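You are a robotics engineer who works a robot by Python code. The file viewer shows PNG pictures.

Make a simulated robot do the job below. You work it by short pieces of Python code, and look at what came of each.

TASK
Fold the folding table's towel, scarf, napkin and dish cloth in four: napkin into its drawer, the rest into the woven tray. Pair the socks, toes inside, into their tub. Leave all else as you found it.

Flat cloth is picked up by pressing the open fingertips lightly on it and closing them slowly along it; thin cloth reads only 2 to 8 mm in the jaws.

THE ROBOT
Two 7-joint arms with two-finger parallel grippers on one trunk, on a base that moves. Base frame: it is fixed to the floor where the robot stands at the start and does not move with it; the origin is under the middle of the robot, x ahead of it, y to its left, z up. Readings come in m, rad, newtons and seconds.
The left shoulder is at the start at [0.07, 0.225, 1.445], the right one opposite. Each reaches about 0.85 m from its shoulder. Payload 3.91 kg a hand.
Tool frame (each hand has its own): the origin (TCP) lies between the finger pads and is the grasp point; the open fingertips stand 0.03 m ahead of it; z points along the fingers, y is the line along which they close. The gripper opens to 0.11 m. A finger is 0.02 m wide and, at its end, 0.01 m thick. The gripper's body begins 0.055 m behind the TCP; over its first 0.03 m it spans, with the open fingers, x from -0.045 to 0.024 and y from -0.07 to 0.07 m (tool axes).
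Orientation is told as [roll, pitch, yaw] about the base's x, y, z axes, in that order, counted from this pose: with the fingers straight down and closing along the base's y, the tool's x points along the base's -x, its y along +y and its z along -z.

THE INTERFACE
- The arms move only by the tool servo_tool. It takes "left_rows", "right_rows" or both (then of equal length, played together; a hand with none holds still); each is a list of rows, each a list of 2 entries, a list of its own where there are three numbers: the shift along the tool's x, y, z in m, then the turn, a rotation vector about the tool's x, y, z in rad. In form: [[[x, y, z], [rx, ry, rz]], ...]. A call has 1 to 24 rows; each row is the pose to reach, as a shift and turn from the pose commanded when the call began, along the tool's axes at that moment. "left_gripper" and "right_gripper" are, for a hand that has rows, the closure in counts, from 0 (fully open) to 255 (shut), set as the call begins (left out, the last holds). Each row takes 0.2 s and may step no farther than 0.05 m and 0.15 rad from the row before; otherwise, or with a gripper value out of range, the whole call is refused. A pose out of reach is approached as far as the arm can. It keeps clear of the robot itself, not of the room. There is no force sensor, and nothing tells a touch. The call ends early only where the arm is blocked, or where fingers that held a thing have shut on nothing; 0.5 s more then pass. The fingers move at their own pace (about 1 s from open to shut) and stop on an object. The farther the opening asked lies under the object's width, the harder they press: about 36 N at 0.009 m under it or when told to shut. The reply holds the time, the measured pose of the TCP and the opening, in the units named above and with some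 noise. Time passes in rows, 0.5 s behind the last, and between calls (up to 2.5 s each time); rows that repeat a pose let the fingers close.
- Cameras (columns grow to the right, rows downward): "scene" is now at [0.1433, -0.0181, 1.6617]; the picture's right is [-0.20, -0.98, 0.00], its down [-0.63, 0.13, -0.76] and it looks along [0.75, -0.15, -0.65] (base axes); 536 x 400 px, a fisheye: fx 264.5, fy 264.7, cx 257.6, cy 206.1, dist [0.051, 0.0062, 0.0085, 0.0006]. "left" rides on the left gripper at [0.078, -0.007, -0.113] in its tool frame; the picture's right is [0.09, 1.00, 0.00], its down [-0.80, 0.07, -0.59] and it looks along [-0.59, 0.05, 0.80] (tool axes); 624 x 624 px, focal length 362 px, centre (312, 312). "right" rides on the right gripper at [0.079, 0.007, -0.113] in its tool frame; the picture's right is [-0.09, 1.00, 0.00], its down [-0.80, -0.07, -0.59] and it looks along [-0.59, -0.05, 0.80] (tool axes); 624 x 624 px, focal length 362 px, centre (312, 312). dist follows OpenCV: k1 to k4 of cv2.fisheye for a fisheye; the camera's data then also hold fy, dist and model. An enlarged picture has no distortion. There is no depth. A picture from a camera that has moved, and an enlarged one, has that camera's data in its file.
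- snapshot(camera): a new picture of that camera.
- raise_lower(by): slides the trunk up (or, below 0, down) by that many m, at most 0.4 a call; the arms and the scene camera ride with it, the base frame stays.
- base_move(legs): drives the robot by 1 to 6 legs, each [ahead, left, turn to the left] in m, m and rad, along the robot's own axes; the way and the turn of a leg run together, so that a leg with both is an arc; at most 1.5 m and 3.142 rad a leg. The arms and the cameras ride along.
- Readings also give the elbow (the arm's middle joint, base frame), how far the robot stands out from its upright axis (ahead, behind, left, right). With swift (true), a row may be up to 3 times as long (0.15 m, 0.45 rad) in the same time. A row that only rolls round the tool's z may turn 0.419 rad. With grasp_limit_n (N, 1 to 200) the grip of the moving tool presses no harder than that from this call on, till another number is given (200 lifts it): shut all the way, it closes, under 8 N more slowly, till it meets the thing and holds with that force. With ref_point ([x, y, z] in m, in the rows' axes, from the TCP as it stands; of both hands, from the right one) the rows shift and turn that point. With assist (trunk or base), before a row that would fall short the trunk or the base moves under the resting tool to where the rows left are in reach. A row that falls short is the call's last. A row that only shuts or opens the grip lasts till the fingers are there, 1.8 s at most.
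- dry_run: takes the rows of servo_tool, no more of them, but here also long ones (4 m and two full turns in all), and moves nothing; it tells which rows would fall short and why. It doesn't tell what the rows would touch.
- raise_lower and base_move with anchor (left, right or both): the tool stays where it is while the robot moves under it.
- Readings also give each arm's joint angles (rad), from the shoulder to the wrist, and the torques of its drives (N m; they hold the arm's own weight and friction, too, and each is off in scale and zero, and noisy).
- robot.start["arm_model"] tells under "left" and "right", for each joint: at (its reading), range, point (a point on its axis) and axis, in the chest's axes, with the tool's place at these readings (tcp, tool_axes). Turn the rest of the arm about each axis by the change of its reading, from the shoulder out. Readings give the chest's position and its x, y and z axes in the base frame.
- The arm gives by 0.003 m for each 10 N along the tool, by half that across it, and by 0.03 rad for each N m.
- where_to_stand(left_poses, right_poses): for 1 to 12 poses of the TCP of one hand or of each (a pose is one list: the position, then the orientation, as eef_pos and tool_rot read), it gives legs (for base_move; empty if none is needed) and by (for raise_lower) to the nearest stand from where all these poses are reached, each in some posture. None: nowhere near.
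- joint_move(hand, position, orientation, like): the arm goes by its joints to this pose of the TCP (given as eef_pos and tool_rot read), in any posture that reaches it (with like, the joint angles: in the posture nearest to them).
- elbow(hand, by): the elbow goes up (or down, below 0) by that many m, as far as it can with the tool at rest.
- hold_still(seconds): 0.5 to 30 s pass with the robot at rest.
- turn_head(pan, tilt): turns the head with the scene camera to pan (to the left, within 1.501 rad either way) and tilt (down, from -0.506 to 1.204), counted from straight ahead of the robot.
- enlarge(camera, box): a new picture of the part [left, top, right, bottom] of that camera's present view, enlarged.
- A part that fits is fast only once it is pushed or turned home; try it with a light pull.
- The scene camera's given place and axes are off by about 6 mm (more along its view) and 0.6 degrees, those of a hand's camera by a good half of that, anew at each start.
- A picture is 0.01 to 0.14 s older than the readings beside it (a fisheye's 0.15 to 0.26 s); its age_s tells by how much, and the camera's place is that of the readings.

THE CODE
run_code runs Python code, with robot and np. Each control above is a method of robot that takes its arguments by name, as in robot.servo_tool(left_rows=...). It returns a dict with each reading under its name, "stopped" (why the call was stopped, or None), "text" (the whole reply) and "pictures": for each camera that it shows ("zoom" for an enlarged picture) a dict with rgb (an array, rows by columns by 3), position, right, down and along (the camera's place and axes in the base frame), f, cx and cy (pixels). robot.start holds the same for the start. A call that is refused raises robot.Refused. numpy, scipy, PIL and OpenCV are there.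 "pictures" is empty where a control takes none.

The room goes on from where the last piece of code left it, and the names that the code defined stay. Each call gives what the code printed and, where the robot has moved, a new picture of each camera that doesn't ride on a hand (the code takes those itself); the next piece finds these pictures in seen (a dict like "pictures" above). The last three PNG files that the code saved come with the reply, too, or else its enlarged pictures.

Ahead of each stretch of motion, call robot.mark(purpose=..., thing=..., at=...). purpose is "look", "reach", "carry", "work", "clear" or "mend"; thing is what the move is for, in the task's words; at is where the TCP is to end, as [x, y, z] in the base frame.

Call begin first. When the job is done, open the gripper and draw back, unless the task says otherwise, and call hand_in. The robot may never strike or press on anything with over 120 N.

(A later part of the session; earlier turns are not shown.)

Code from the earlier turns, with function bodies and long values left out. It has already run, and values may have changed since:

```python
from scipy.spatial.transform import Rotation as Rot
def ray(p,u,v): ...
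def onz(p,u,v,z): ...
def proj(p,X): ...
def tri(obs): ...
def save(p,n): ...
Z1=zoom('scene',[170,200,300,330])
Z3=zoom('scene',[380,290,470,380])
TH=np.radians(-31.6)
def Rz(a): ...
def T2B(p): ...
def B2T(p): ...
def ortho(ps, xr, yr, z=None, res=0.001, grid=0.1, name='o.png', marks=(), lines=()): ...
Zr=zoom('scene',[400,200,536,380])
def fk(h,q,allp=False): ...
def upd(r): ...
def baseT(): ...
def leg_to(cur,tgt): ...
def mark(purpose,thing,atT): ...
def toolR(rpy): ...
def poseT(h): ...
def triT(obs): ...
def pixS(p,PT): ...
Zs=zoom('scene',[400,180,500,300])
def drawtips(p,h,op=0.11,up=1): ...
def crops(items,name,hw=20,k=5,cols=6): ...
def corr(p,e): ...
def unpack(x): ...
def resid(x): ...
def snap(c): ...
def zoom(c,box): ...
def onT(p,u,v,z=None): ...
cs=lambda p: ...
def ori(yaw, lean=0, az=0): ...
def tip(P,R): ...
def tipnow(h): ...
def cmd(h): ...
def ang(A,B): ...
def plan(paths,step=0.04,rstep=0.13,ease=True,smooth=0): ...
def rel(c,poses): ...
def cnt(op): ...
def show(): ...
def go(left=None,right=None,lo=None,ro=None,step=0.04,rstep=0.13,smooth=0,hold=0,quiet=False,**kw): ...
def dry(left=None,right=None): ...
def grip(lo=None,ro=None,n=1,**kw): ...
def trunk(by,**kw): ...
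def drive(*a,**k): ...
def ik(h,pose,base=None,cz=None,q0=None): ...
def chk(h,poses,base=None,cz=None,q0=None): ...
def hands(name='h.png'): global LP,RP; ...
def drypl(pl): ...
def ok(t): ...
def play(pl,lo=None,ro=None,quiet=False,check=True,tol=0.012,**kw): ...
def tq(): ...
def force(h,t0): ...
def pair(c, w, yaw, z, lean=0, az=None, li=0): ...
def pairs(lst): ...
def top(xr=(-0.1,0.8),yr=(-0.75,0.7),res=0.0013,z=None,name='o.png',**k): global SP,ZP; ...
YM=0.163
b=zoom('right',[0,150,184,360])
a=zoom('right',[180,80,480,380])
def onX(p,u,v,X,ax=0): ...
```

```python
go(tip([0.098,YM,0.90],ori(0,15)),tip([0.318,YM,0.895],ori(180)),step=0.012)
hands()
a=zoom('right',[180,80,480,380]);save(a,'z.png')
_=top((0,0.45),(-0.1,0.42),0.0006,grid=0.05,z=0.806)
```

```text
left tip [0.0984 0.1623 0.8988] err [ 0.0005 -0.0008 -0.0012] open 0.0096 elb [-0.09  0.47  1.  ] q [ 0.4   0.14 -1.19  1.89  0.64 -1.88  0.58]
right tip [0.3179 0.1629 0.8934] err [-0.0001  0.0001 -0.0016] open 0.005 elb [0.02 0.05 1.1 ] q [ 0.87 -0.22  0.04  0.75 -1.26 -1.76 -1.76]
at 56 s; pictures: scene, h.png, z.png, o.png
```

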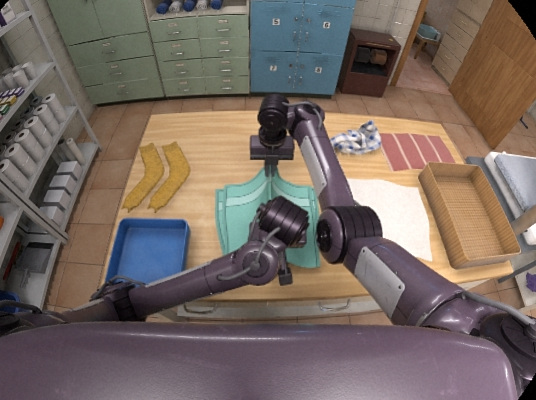

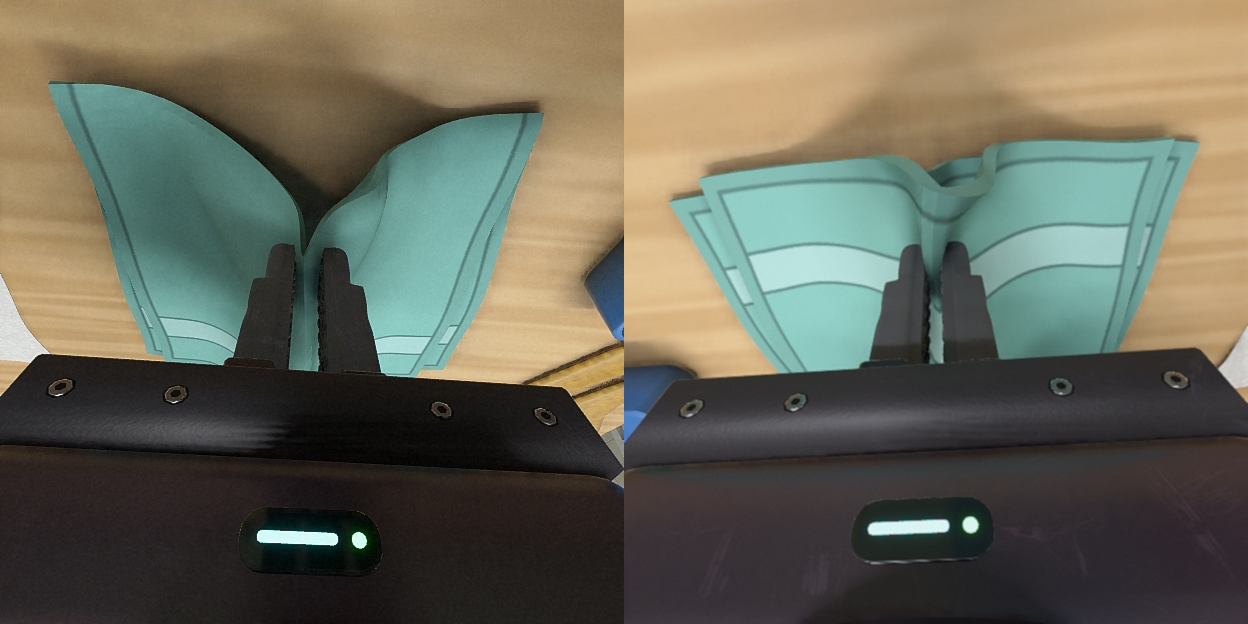

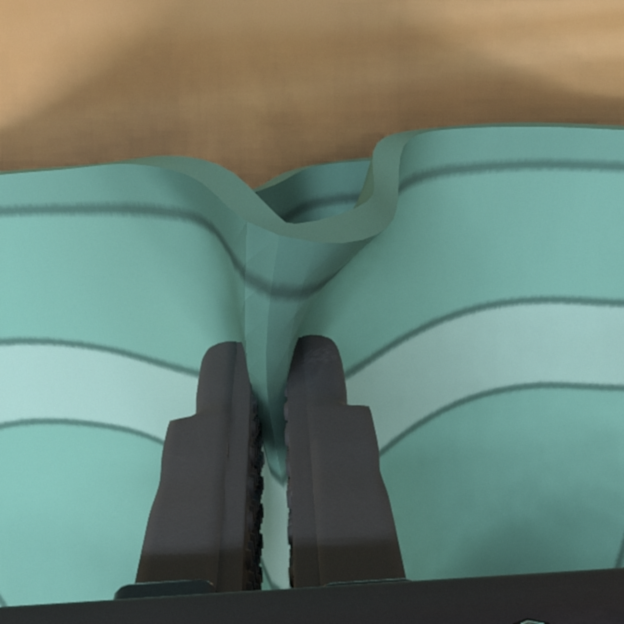

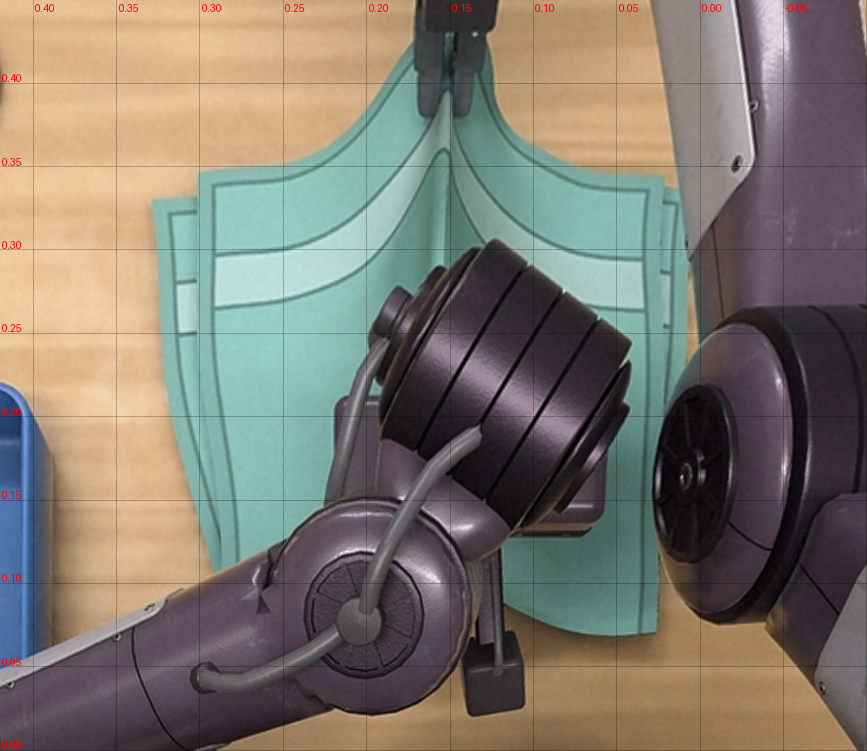

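```python
mark('mend','towel',[0.313,YM,0.882])
go(right=tip([0.316,YM,0.88],ori(180)),step=0.012,quiet=True)
go(right=tip([0.314,YM+0.002,0.878],ori(180)),ro=0.06,hold=2,quiet=True)
go(right=tip([0.313,YM+0.002,0.852],ori(180)),step=0.012)
a=zoom('right',[180,80,480,380]);save(a,'z.png')
_=top((0,0.45),(-0.1,0.42),0.0006,grid=0.05,z=0.806)
```

```text
left tip [0.0984 0.1621 0.899 ] err [ 0.0003 -0.001  -0.001 ] open 0.0096 elb [-0.09  0.47  1.  ] q [ 0.41  0.15 -1.2   1.9   0.64 -1.87  0.58]
right tip [0.3132 0.1648 0.8507] err [ 0.0003 -0.0001 -0.0013] open 0.06 elb [0.01 0.04 1.1 ] q [ 0.85 -0.15 -0.14  0.71 -1.15 -1.56 -1.79]
at 59 s; pictures: scene, z.png, o.png
```

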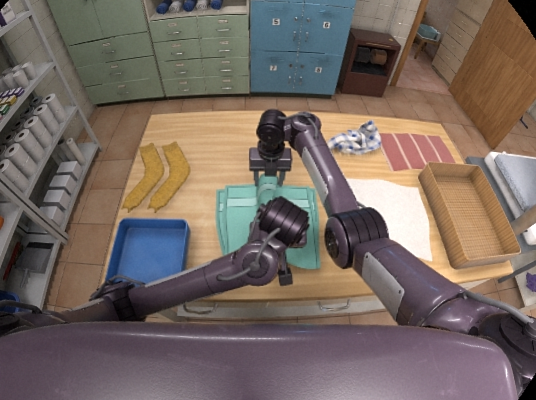

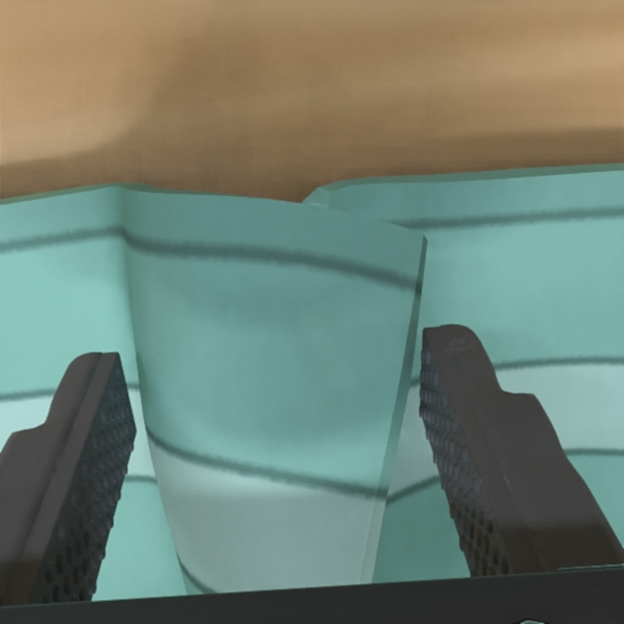

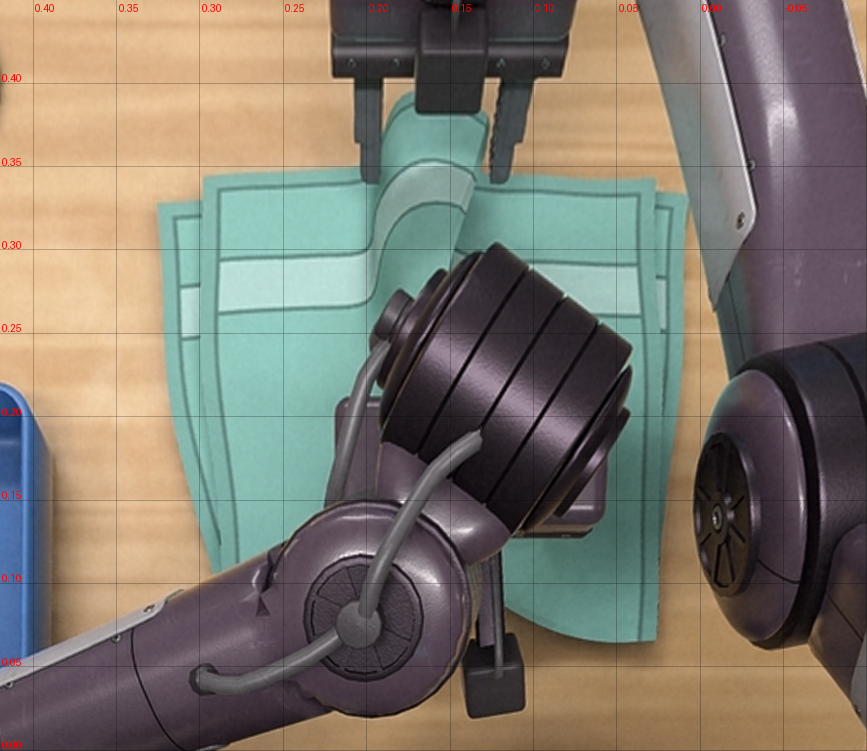

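```python
go(right=tip([0.311,YM+0.001,0.817],ori(180)),ro=0.075,step=0.012,quiet=True)
grip(ro=0,grasp_limit_n=25)
a=zoom('right',[180,80,480,380]);save(a,'z.png')
_=top((0,0.45),(-0.1,0.42),0.0006,grid=0.05,z=0.806)
```

```text
left tip [0.0985 0.1621 0.8989] err [ 0.0005 -0.0011 -0.0011] open 0.0096 elb [-0.09  0.47  1.  ] q [ 0.4   0.15 -1.2   1.9   0.64 -1.87  0.58]
right tip [0.3104 0.1642 0.8157] err [-0.0005  0.0004 -0.0013] open 0.018 elb [0.01 0.03 1.09] q [ 0.83 -0.11 -0.28  0.67 -1.04 -1.42 -1.84]
at 64 s; pictures: scene, z.png, o.png
```

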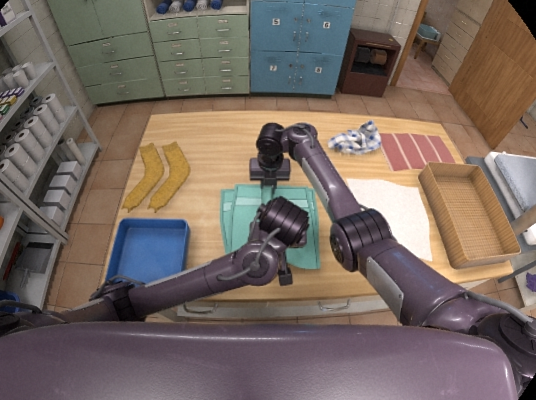

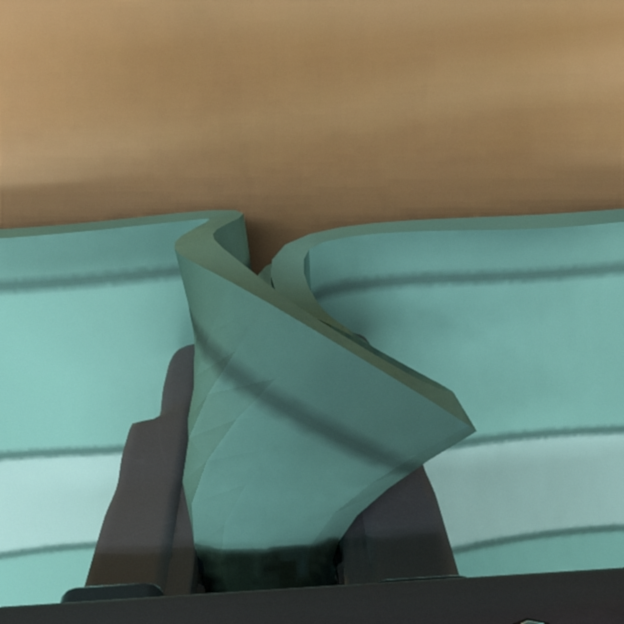

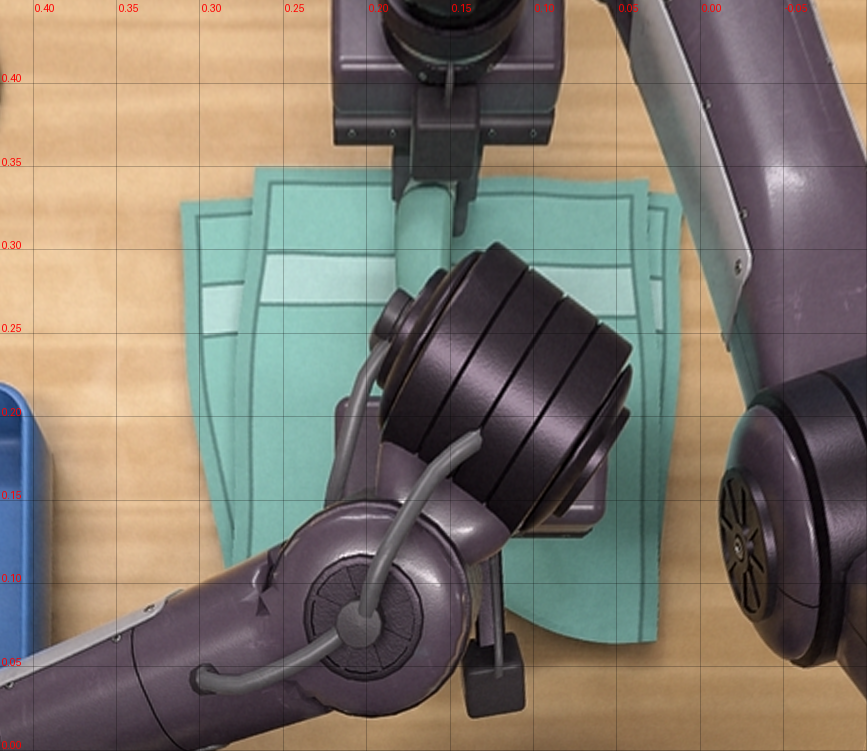

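```python
mark('mend','towel',[0.311,0.17,0.835])
go(right=tip([0.311,YM+0.001,0.8045],ori(180)),step=0.012,quiet=True)
go(left=tip([0.098,YM,0.862],ori(0,13)),right=tip([0.311,YM+0.014,0.8045],ori(180)),ro=0.11,step=0.008)
a=zoom('right',[130,30,500,400]);save(a,'z.png')
_=top((0,0.45),(-0.1,0.42),0.0006,grid=0.05,z=0.806)
```

```text
left tip [0.0982 0.1628 0.8612] err [-0.0001 -0.0002 -0.0008] open 0.0096 elb [-0.12  0.46  0.99] q [ 0.31  0.13 -1.14  1.82  0.65 -1.77  0.52]
right tip [0.312  0.1769 0.8076] err [ 0.0011 -0.0001  0.0031] open 0.1094 elb [0.02 0.03 1.1 ] q [ 0.86 -0.12 -0.33  0.6  -0.97 -1.36 -1.88]
at 67 s; pictures: scene, z.png, o.png
```

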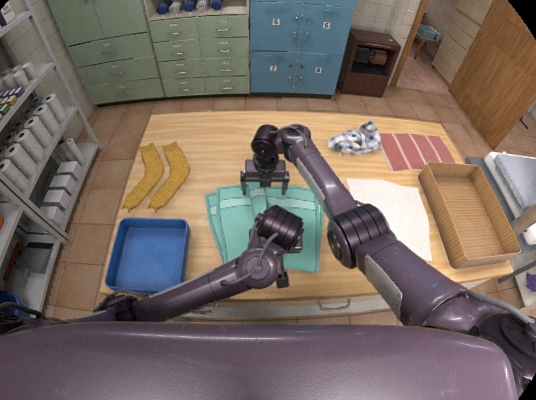

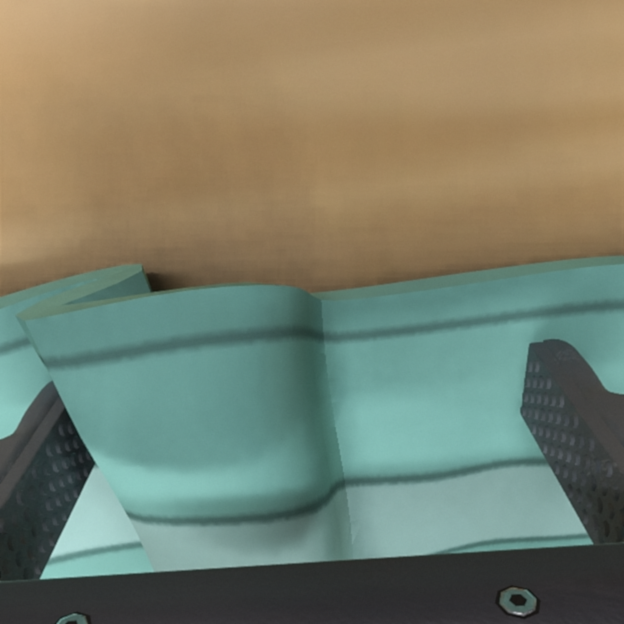

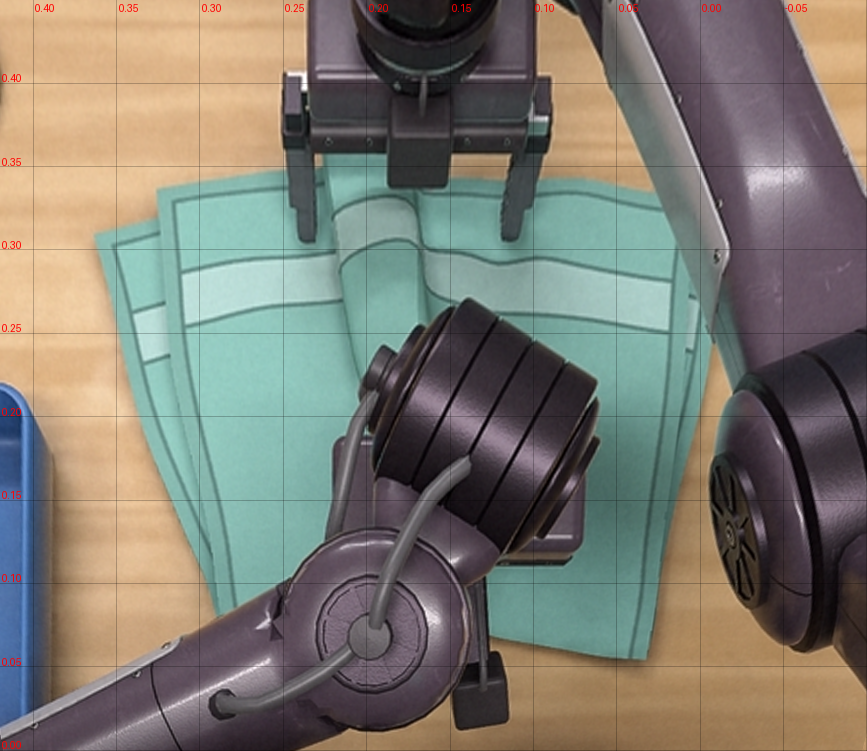

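```python
go(right=tip([0.311,YM+0.014,0.816],ori(180)),quiet=True)
go(right=tip([0.308,0.188,0.816],ori(180)),ro=0.045,hold=3,quiet=True)
go(right=tip([0.308,0.188,0.8055],ori(180)),quiet=True)
go(right=tip([0.308,0.192,0.8055],ori(180)),ro=0.11,hold=3)
a=zoom('right',[130,30,500,400]);save(a,'z.png')
_=top((0,0.45),(-0.1,0.42),0.0006,grid=0.05,z=0.806)
```

```text
left tip [0.0984 0.1628 0.8612] err [ 0.0002 -0.0001 -0.0008] open 0.0096 elb [-0.12  0.46  0.99] q [ 0.31  0.13 -1.14  1.82  0.65 -1.77  0.52]
right tip [0.3086 0.1926 0.808 ] err [0.0006 0.0005 0.0025] open 0.1092 elb [0.02 0.04 1.1 ] q [ 0.86 -0.14 -0.35  0.6  -0.96 -1.36 -1.87]
at 71 s; pictures: scene, z.png, o.png
```

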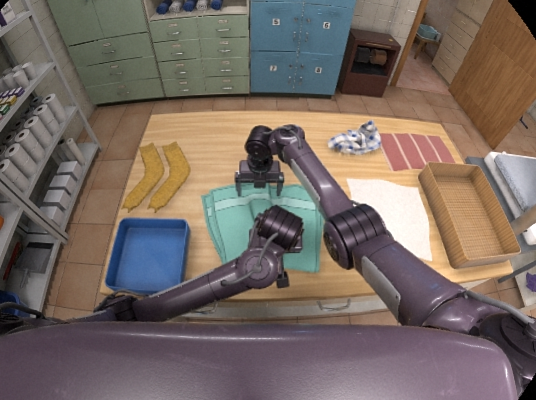

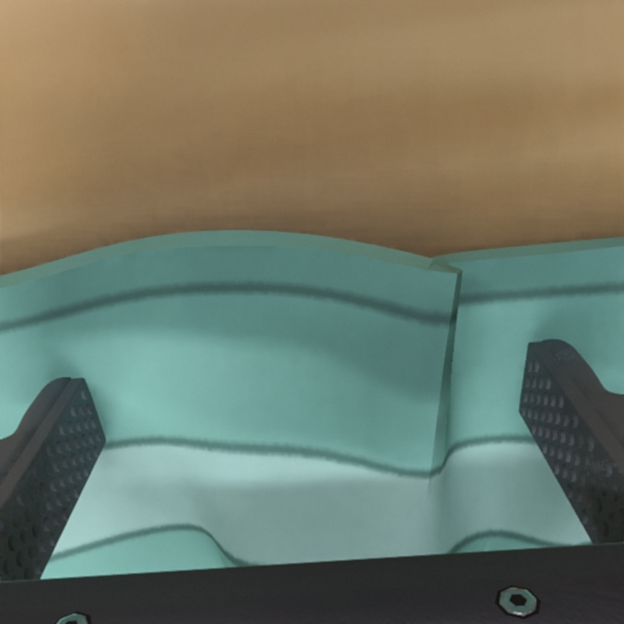

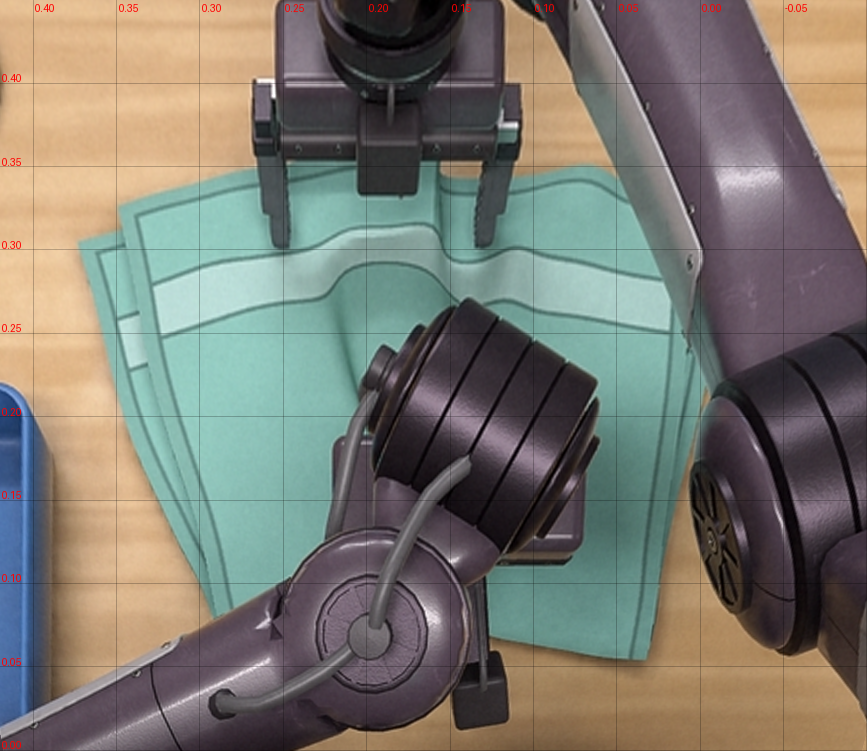

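```python
go(right=[tip([0.307,0.190,0.818],ori(180)),tip([0.305,0.172,0.818],ori(180)),tip([0.305,0.170,0.803],ori(180))],step=0.012,quiet=True)
grip(ro=0,grasp_limit_n=25)
a=zoom('right',[130,30,500,400]);save(a,'z.png')
_=top((0,0.45),(-0.1,0.42),0.0006,grid=0.05,z=0.806)
```

```text
left tip [0.0982 0.1628 0.8614] err [-0.0001 -0.0002 -0.0006] open 0.0096 elb [-0.12  0.46  0.99] q [ 0.31  0.13 -1.14  1.82  0.65 -1.78  0.52]
right tip [0.3063 0.1697 0.8077] err [ 0.0011 -0.0002  0.0047] open 0.0187 elb [0.01 0.03 1.09] q [ 0.82 -0.1  -0.31  0.68 -1.01 -1.4  -1.85]
at 77 s; pictures: scene, z.png, o.png
```

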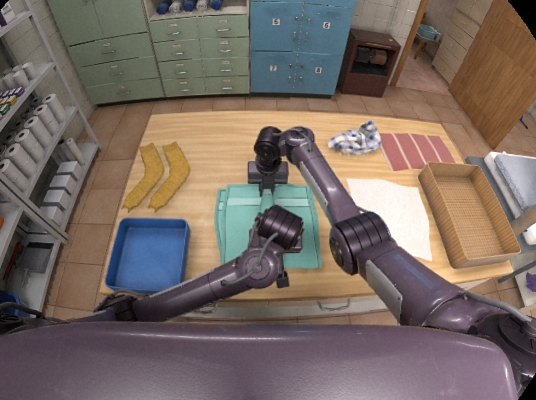

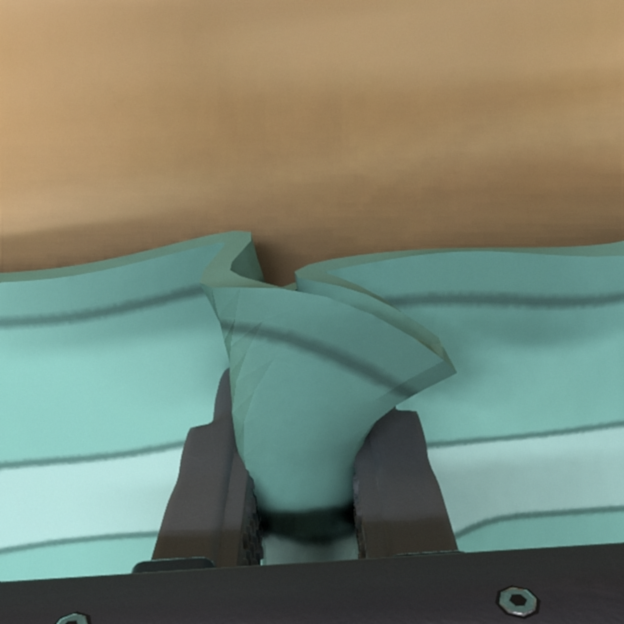

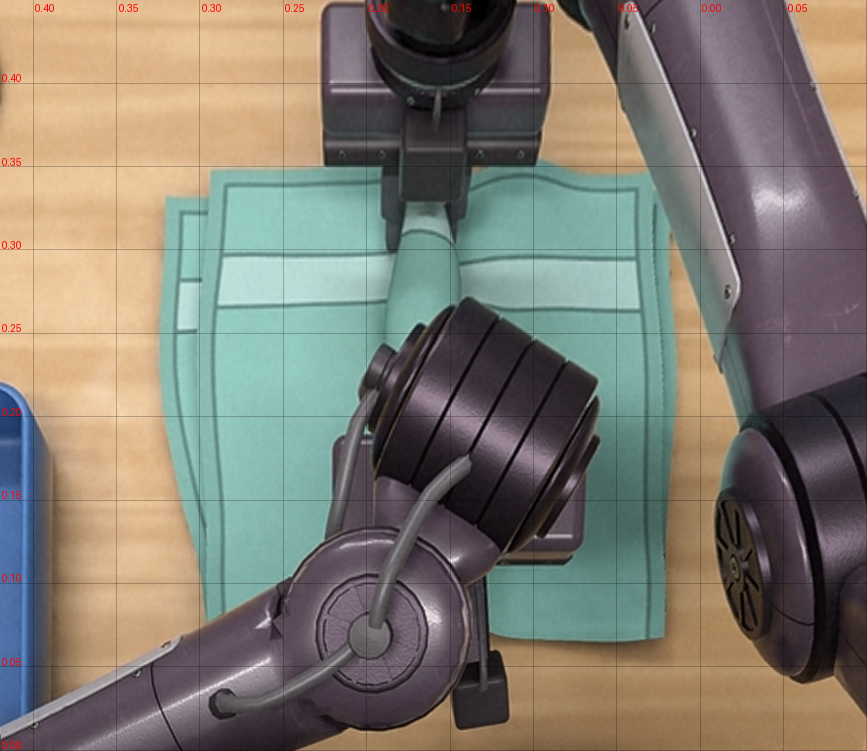

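```python
mark('work','towel',[0.312,YM,1.08])
go([tip([0.098,YM,0.864],ori(0,13)),tip([0.098,YM,0.903],ori(0,15))],[tip([0.309,0.166,0.848],ori(180)),tip([0.311,YM,0.888],ori(180))],step=0.015)
trunk(0.168);show()
hands()
Z=zoom('scene',[180,130,360,310]);save(Z,'z.png')
```

```text
left tip [0.0978 0.1623 0.9021] err [-0.0002 -0.0007 -0.0009] open 0.0096 elb [-0.09  0.47  1.  ] q [ 0.4   0.15 -1.19  1.91  0.63 -1.88  0.59]
right tip [0.3109 0.1637 0.8873] err [-0.0002  0.0007 -0.0007] open 0.0185 elb [0.01 0.06 1.1 ] q [ 0.84 -0.23  0.06  0.8  -1.27 -1.78 -1.76]
chest z 1.444
left tip [0.0992 0.1622 1.0692] err [0. 0. 0.] open 0.0096 elb [-0.09  0.47  1.17] q [ 0.41  0.15 -1.2   1.9   0.66 -1.88  0.57]
right tip [0.3113 0.1631 1.0537] err [0. 0. 0.] open 0.0185 elb [0.01 0.06 1.26] q [ 0.84 -0.22  0.06  0.79 -1.27 -1.78 -1.75]
at 82 s; pictures: scene, h.png, z.png
```

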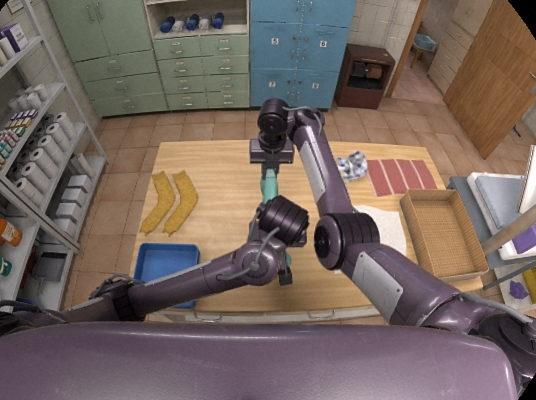

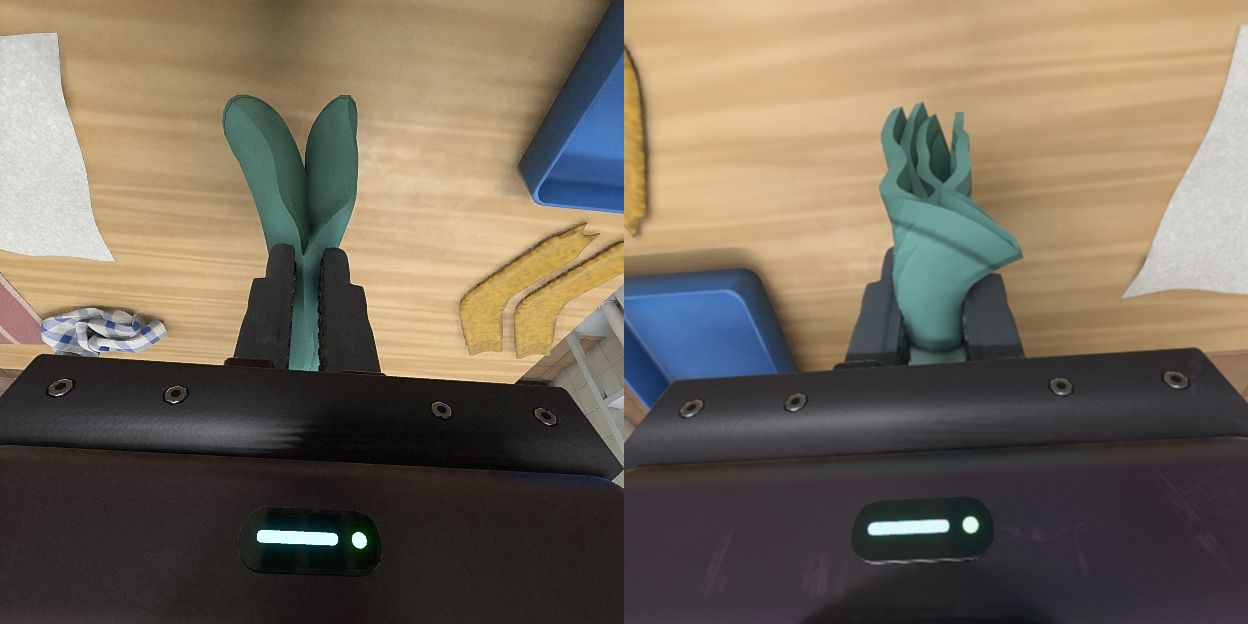

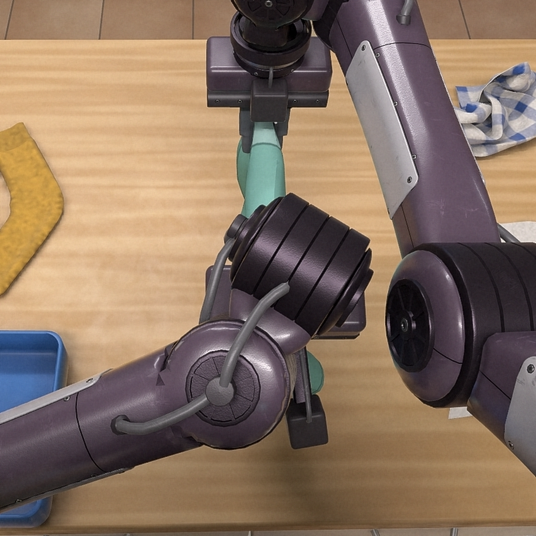

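```python
def oriL(yaw,fw,side):  # lean forward (+X) by fw, then toward +Y by side
    return Rot.from_rotvec([np.radians(side),0,0]).as_matrix()@ori(yaw,fw)
print(oriL(0,0,15)[:,2])
BY=-0.43
def layT(dy,dz):
    l=[tip([0.102,-0.575+dy,0.875+dz],oriL(0,14,10)),tip([0.103,-0.617+dy,0.83+dz],oriL(0,13,17))]
    r=[tip([0.315,-0.565+dy,0.866+dz],oriL(180,0,10)),tip([0.316,-0.601+dy,0.828+dz],oriL(180,0,17))]
    return l,r
l,r=layT(0.218-BY,0.12);print(drypl(plan({'left':l,'right':r},step=0.02)))
l,r=layT(0,0)
for h,p in(('left',l),('right',r)):
    q=None
    for pp in p:
        q,e,pts=ik(h,pp,[-0.293,BY,0],1.324,q);print(h,e,np.round(q,2),np.round(pts[3:6],2).tolist())
```

```text
[ 0.      0.2588 -0.9659]
left hand would fall short: row 3, 4, 5, 6, 7, 8, 9, 10, 11 (row 3: the arm would meet the other arm; short by 0.013 m and 0.017 rad; no clear posture reaches the last pose from here; it does with the base 0.0 m ahead and -0.1 to the left; it does with the tool turned by [-0.471, -0.087, -0.192] rad about the base axes; with assist the robot looks for a place from which the rows are in reach)
left 8.763603130484841e-06 [ 0.46 -0.22 -1.29  1.29  0.57 -1.75  0.66] [[-0.09, -0.29, 1.07], [-0.0, -0.56, 1.07], [0.05, -0.61, 1.09]]
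left 0.018368139090737395 [ 0.48 -0.38 -1.2   0.96 -0.07 -1.63  1.22] [[-0.09, -0.33, 1.09], [0.02, -0.59, 1.05], [0.05, -0.66, 1.04]]
right 6.428954107915306e-06 [ 0.77  0.01  0.05  0.73 -1.17 -1.41 -2.02] [[0.0, -0.66, 1.12], [0.28, -0.67, 1.08], [0.32, -0.6, 1.08]]
right 7.098508952853193e-06 [ 0.78  0.1   0.09  0.57 -1.08 -1.22 -2.24] [[0.0, -0.69, 1.13], [0.27, -0.73, 1.05], [0.32, -0.67, 1.04]]
at 82 s; pictures: scene
```

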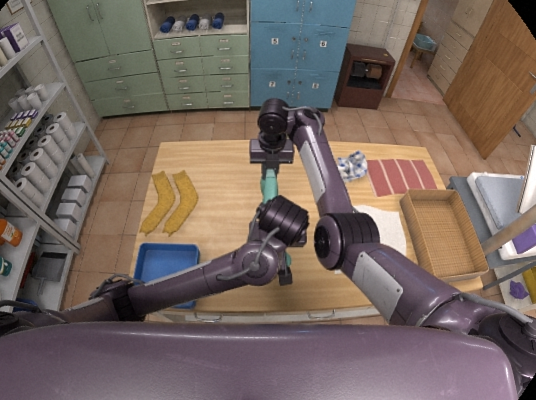

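```python
print('leg',onT(cs(Z3),143,366,0),onT(cs(Z3),110,352,0),onT(cs(Z1),203,468,0),onT(cs(Z1),177,462,0))
print('shelf',[onT(cs(Z3),157,297,z) for z in(0.12,0.16,0.2)])
def vplane(p,u,v):
    o,d=ray(p,u,v);o=B2T(o);d=d@Rz(TH);return o[:2],d[:2]/np.linalg.norm(d[:2])
def inter(a,b):
    t=np.linalg.solve(np.array([a[1],-b[1]]).T,b[0]-a[0]);return a[0]+a[1]*t[0]
Zrc=cs(Zr);Zsc=cs(Zs)
print('post',inter(vplane(Zrc,400,58),vplane(Zsc,480,255)),'edges',vplane(Zsc,470,228),vplane(Zsc,490,283))
BY=-0.565;BX=-0.30
def layT(dx,dy,dz):
    l=[tip([0.102+dx,-0.47+dy,0.985+dz],oriL(0,15,10)),tip([0.102+dx,-0.52+dy,0.935+dz],oriL(0,15,12)),tip([0.102+dx,-0.578+dy,0.868+dz],oriL(0,14,14)),tip([0.103+dx,-0.617+dy,0.83+dz],oriL(0,13,15))]
    r=[tip([0.315+dx,-0.463+dy,0.972+dz],oriL(180,0,14)),tip([0.315+dx,-0.51+dy,0.925+dz],oriL(180,0,14)),tip([0.315+dx,-0.565+dy,0.861+dz],oriL(180,0,14)),tip([0.316+dx,-0.601+dy,0.828+dz],oriL(180,0,15))]
    return l,r
l,r=layT(-0.293-BX,0.218-BY,0.10);print(drypl(plan({'left':l,'right':r},step=0.02)))
l,r=layT(0,0,0)
for h,p in(('left',l),('right',r)):
    q=None
    for pp in p:
        q,e,pts=ik(h,pp,[BX,BY,0],1.344,q);print(h,round(e,4),np.round(q,2),np.round(pts[3:6],2).tolist())
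```

```text
leg [ 0.0084 -0.6952  0.    ] [ 0.0106 -0.6463  0.    ] [-0.0019  0.5836  0.    ] [-0.008   0.6299  0.    ]
shelf [array([ 0.0685, -0.6745,  0.12  ]), array([ 0.0495, -0.6551,  0.16  ]), array([ 0.0304, -0.6358,  0.2   ])]
post [ 0.1961 -0.9045] edges (array([-0.1654,  0.2096]), array([ 0.3318, -0.9433])) (array([-0.1654,  0.2096]), array([ 0.2847, -0.9586]))
every row is in reach
left 0.0 [ 0.37  0.47 -1.05  2.12  0.64 -1.98  0.39] [[-0.12, -0.22, 1.09], [-0.01, -0.47, 1.15], [0.05, -0.51, 1.19]]
left 0.0 [ 0.41  0.35 -1.19  1.92  0.62 -1.9   0.51] [[-0.11, -0.26, 1.08], [-0.01, -0.52, 1.11], [0.05, -0.56, 1.14]]
left 0.0 [ 0.4   0.14 -1.26  1.59  0.6  -1.76  0.58] [[-0.11, -0.32, 1.07], [-0.01, -0.58, 1.06], [0.05, -0.63, 1.08]]
left 0.0 [ 0.38 -0.02 -1.26  1.34  0.57 -1.67  0.6 ] [[-0.11, -0.36, 1.07], [-0.0, -0.63, 1.03], [0.05, -0.67, 1.04]]
right 0.0 [ 1.02 -0.35 -0.1   0.48 -0.82 -1.39 -1.98] [[0.02, -0.69, 1.21], [0.29, -0.59, 1.18], [0.31, -0.52, 1.19]]
right 0.0 [ 0.92 -0.26 -0.13  0.53 -0.86 -1.33 -2.01] [[0.01, -0.71, 1.19], [0.28, -0.63, 1.14], [0.32, -0.56, 1.14]]
right 0.0 [ 0.87 -0.15 -0.17  0.46 -0.8  -1.18 -2.14] [[0.01, -0.74, 1.17], [0.28, -0.68, 1.09], [0.32, -0.62, 1.07]]
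right 0.0 [ 0.87 -0.1  -0.16  0.37 -0.74 -1.09 -2.27] [[0.01, -0.76, 1.17], [0.27, -0.72, 1.06], [0.32, -0.66, 1.04]]
at 82 s; pictures: scene
```

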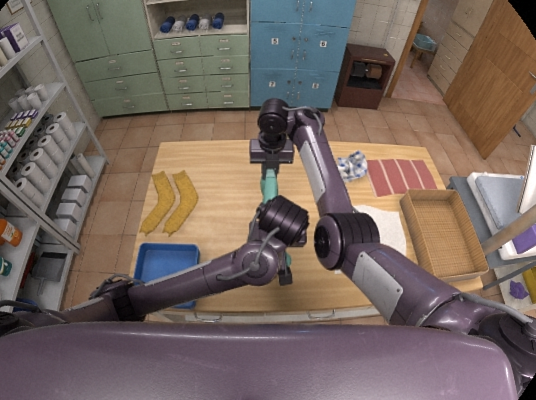

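```python
mark('carry','towel',[0.316,-0.601,0.858])
b=baseT();l,r=layT(b[0]-BX,b[1]-BY,0.10)
go(l[0],r[0],step=0.025)
trunk(-0.09)
drive([BX,BY,0]);show()
hands()
_=top((-0.05,0.5),(-0.95,-0.25),0.0007,grid=0.05,z=0.806)
```

```text
DRY: right hand would fall short: row 7 (row 7: the arm would meet the robot's body; short by 0.009 m and 0.017 rad; another posture of the arm reaches the last pose; with assist the robot looks for a place from which the rows are in reach)
Traceback (most recent call last):
  File "code46", line 4, in <module>
    go(l[0],r[0],step=0.025)
    ~~^^^^^^^^^^^^^^^^^^^^^^
  File "code16", line 53, in go
    return play(pl,lo,ro,quiet,**kw)
  File "code20", line 7, in play
    if not ok(t): print('DRY:',t); raise RuntimeError('not moved')
                                   ^^^^^^^^^^^^^^^^^^^^^^^^^^^^^^^
RuntimeError: not moved
at 82 s; pictures: scene
```

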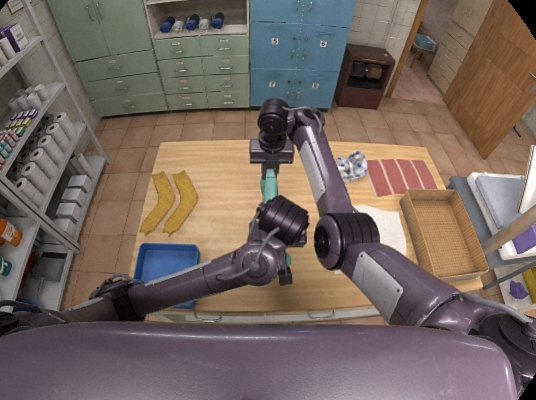

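```python
b=baseT();dx,dy=b[0]-BX,b[1]-BY
go(tip([0.102+dx,-0.478+dy,1.069],oriL(0,15,12)),tip([0.315+dx,-0.473+dy,1.056],oriL(180,0,18)),step=0.025)
trunk(-0.082)
drive([BX,BY,0]);show()
hands()
_=top((-0.05,0.5),(-0.95,-0.25),0.0007,grid=0.05,z=0.806)
```

```text
left tip [0.1078 0.3047 1.0701] err [-0.0014 -0.0003  0.0011] open 0.0094 elb [-0.11  0.56  1.19] q [ 0.39  0.48 -1.11  2.1   0.6  -1.97  0.49]
right tip [0.3219 0.31   1.0574] err [-0.0003 -0.0001  0.0014] open 0.0185 elb [0.02 0.08 1.3 ] q [ 0.96 -0.31 -0.09  0.54 -0.97 -1.33 -1.88]
chest z 1.3622
legs [[-0.003 -0.783  0.009]] base [-0.2942 -0.5702  0.0125]
left tip [ 0.1047 -0.4759  0.9877] err [0. 0. 0.] open 0.0094 elb [-0.11 -0.22  1.11] q [ 0.4   0.48 -1.12  2.1   0.62 -1.97  0.48]
right tip [ 0.3181 -0.4656  0.9754] err [0. 0. 0.] open 0.0185 elb [ 0.03 -0.7   1.22] q [ 0.96 -0.31 -0.09  0.54 -0.97 -1.32 -1.88]
at 91 s; pictures: scene, h.png, o.png
```

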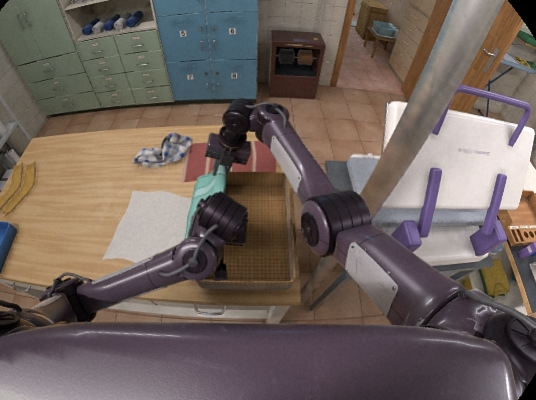

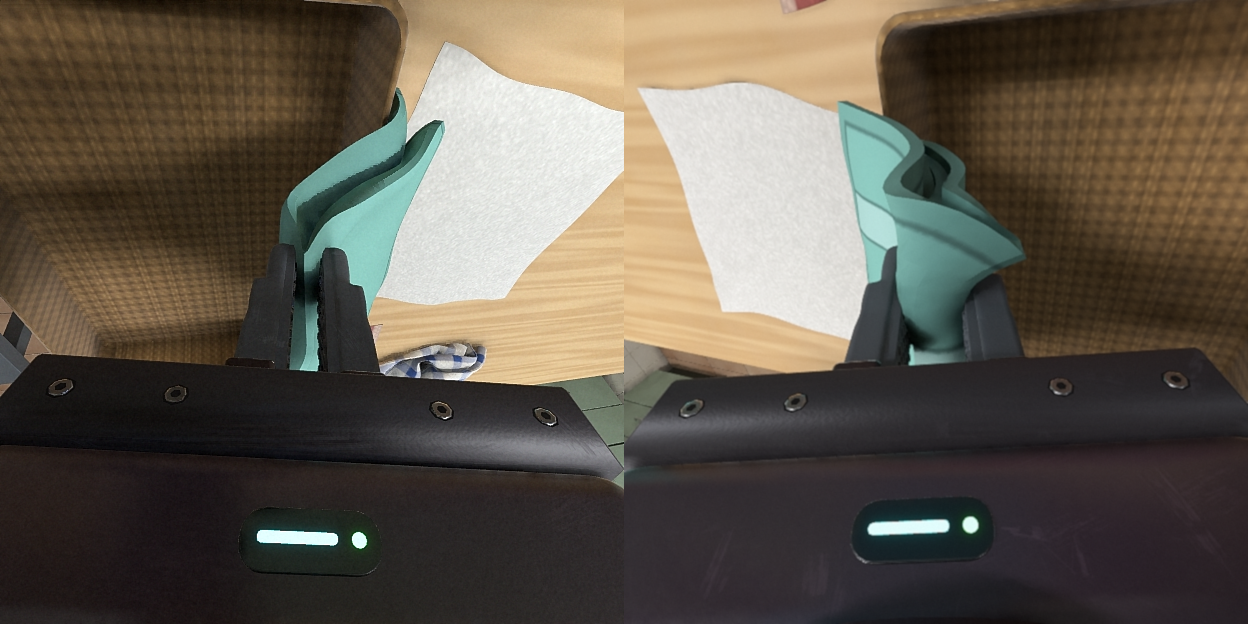

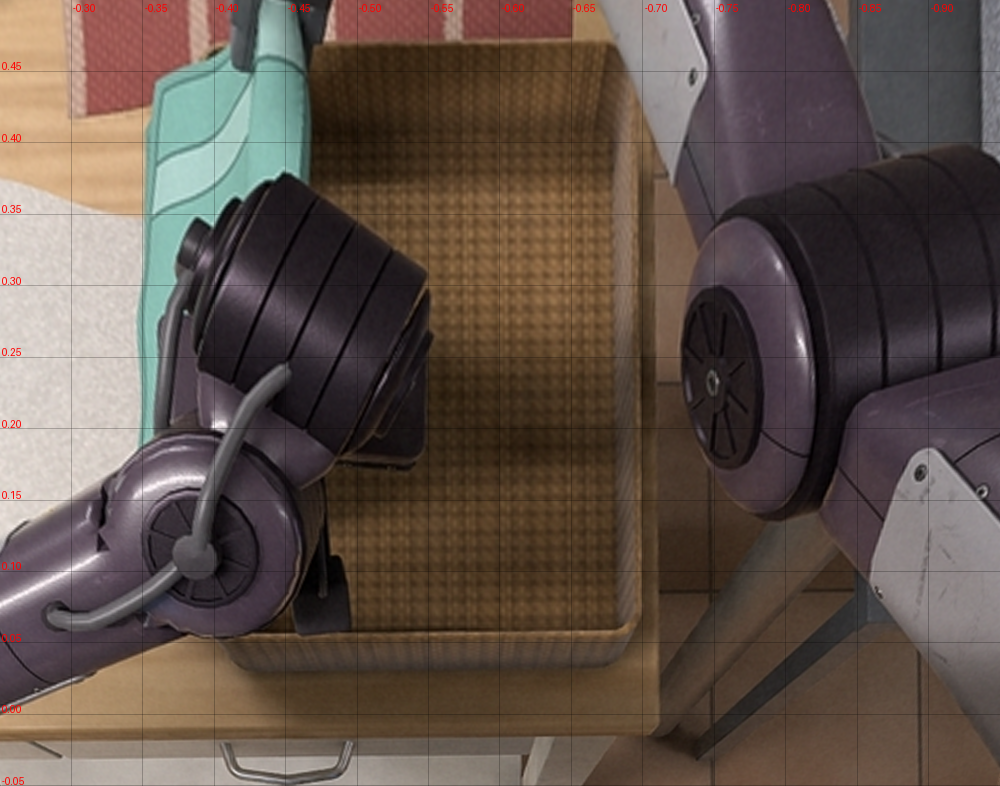

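```python
l,r=layT(0,0,0)
go(l[1:],r[1:],step=0.018,smooth=1)
hands()
_=top((-0.05,0.5),(-0.85,-0.25),0.0007,grid=0.05,z=0.815)
```

```text
left tip [ 0.1025 -0.6194  0.8303] err [-0.0007 -0.0024  0.0003] open 0.0094 elb [-0.11 -0.37  1.08] q [ 0.36 -0.01 -1.29  1.34  0.56 -1.63  0.64]
right tip [ 0.3164 -0.6037  0.8276] err [ 0.0003 -0.0027 -0.0004] open 0.0185 elb [ 0.02 -0.77  1.18] q [ 0.85 -0.07 -0.26  0.39 -0.82 -1.   -2.15]
at 94 s; pictures: scene, h.png, o.png
```

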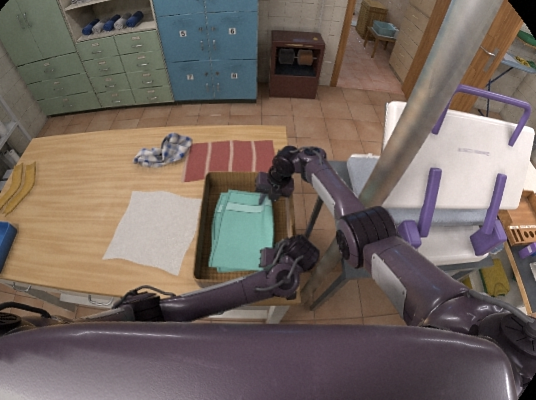

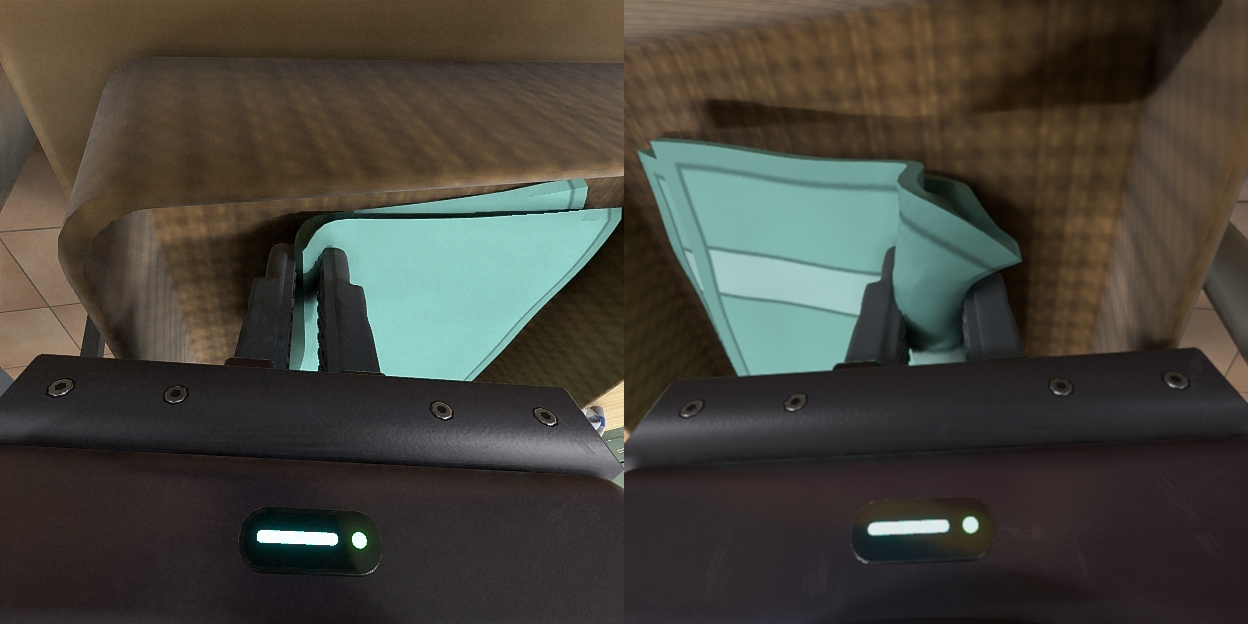

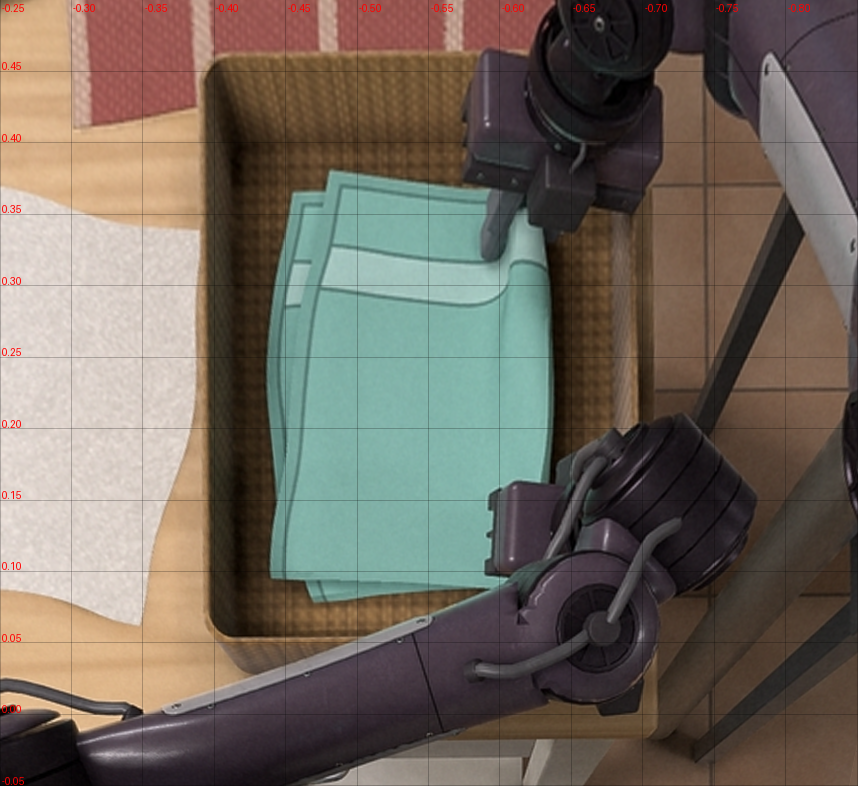

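```python
mark('clear','towel',[0.316,-0.59,0.96])
grip(0.035,0.045,n=2,quiet=True)
go([tip([0.100,-0.622,0.865],oriL(0,13,15)),tip([0.095,-0.585,0.93],oriL(0,15,10))],[tip([0.316,-0.615,0.868],oriL(180,0,15)),tip([0.316,-0.585,0.93],oriL(180,0,10))],step=0.02,smooth=1)
hands()
_=top((-0.05,0.5),(-0.85,-0.25),0.0007,grid=0.05,z=0.815)
```

```text
left tip [ 0.0954 -0.5851  0.9296] err [ 0.0006 -0.0003 -0.0004] open 0.0353 elb [-0.1  -0.3   1.09] q [ 0.42  0.21 -1.28  1.79  0.59 -1.85  0.63]
right tip [ 0.3162 -0.5855  0.9302] err [ 0.0001 -0.0005  0.0002] open 0.0444 elb [ 0.02 -0.75  1.18] q [ 0.86 -0.13 -0.13  0.67 -1.18 -1.37 -1.77]
at 102 s; pictures: scene, h.png, o.png
```

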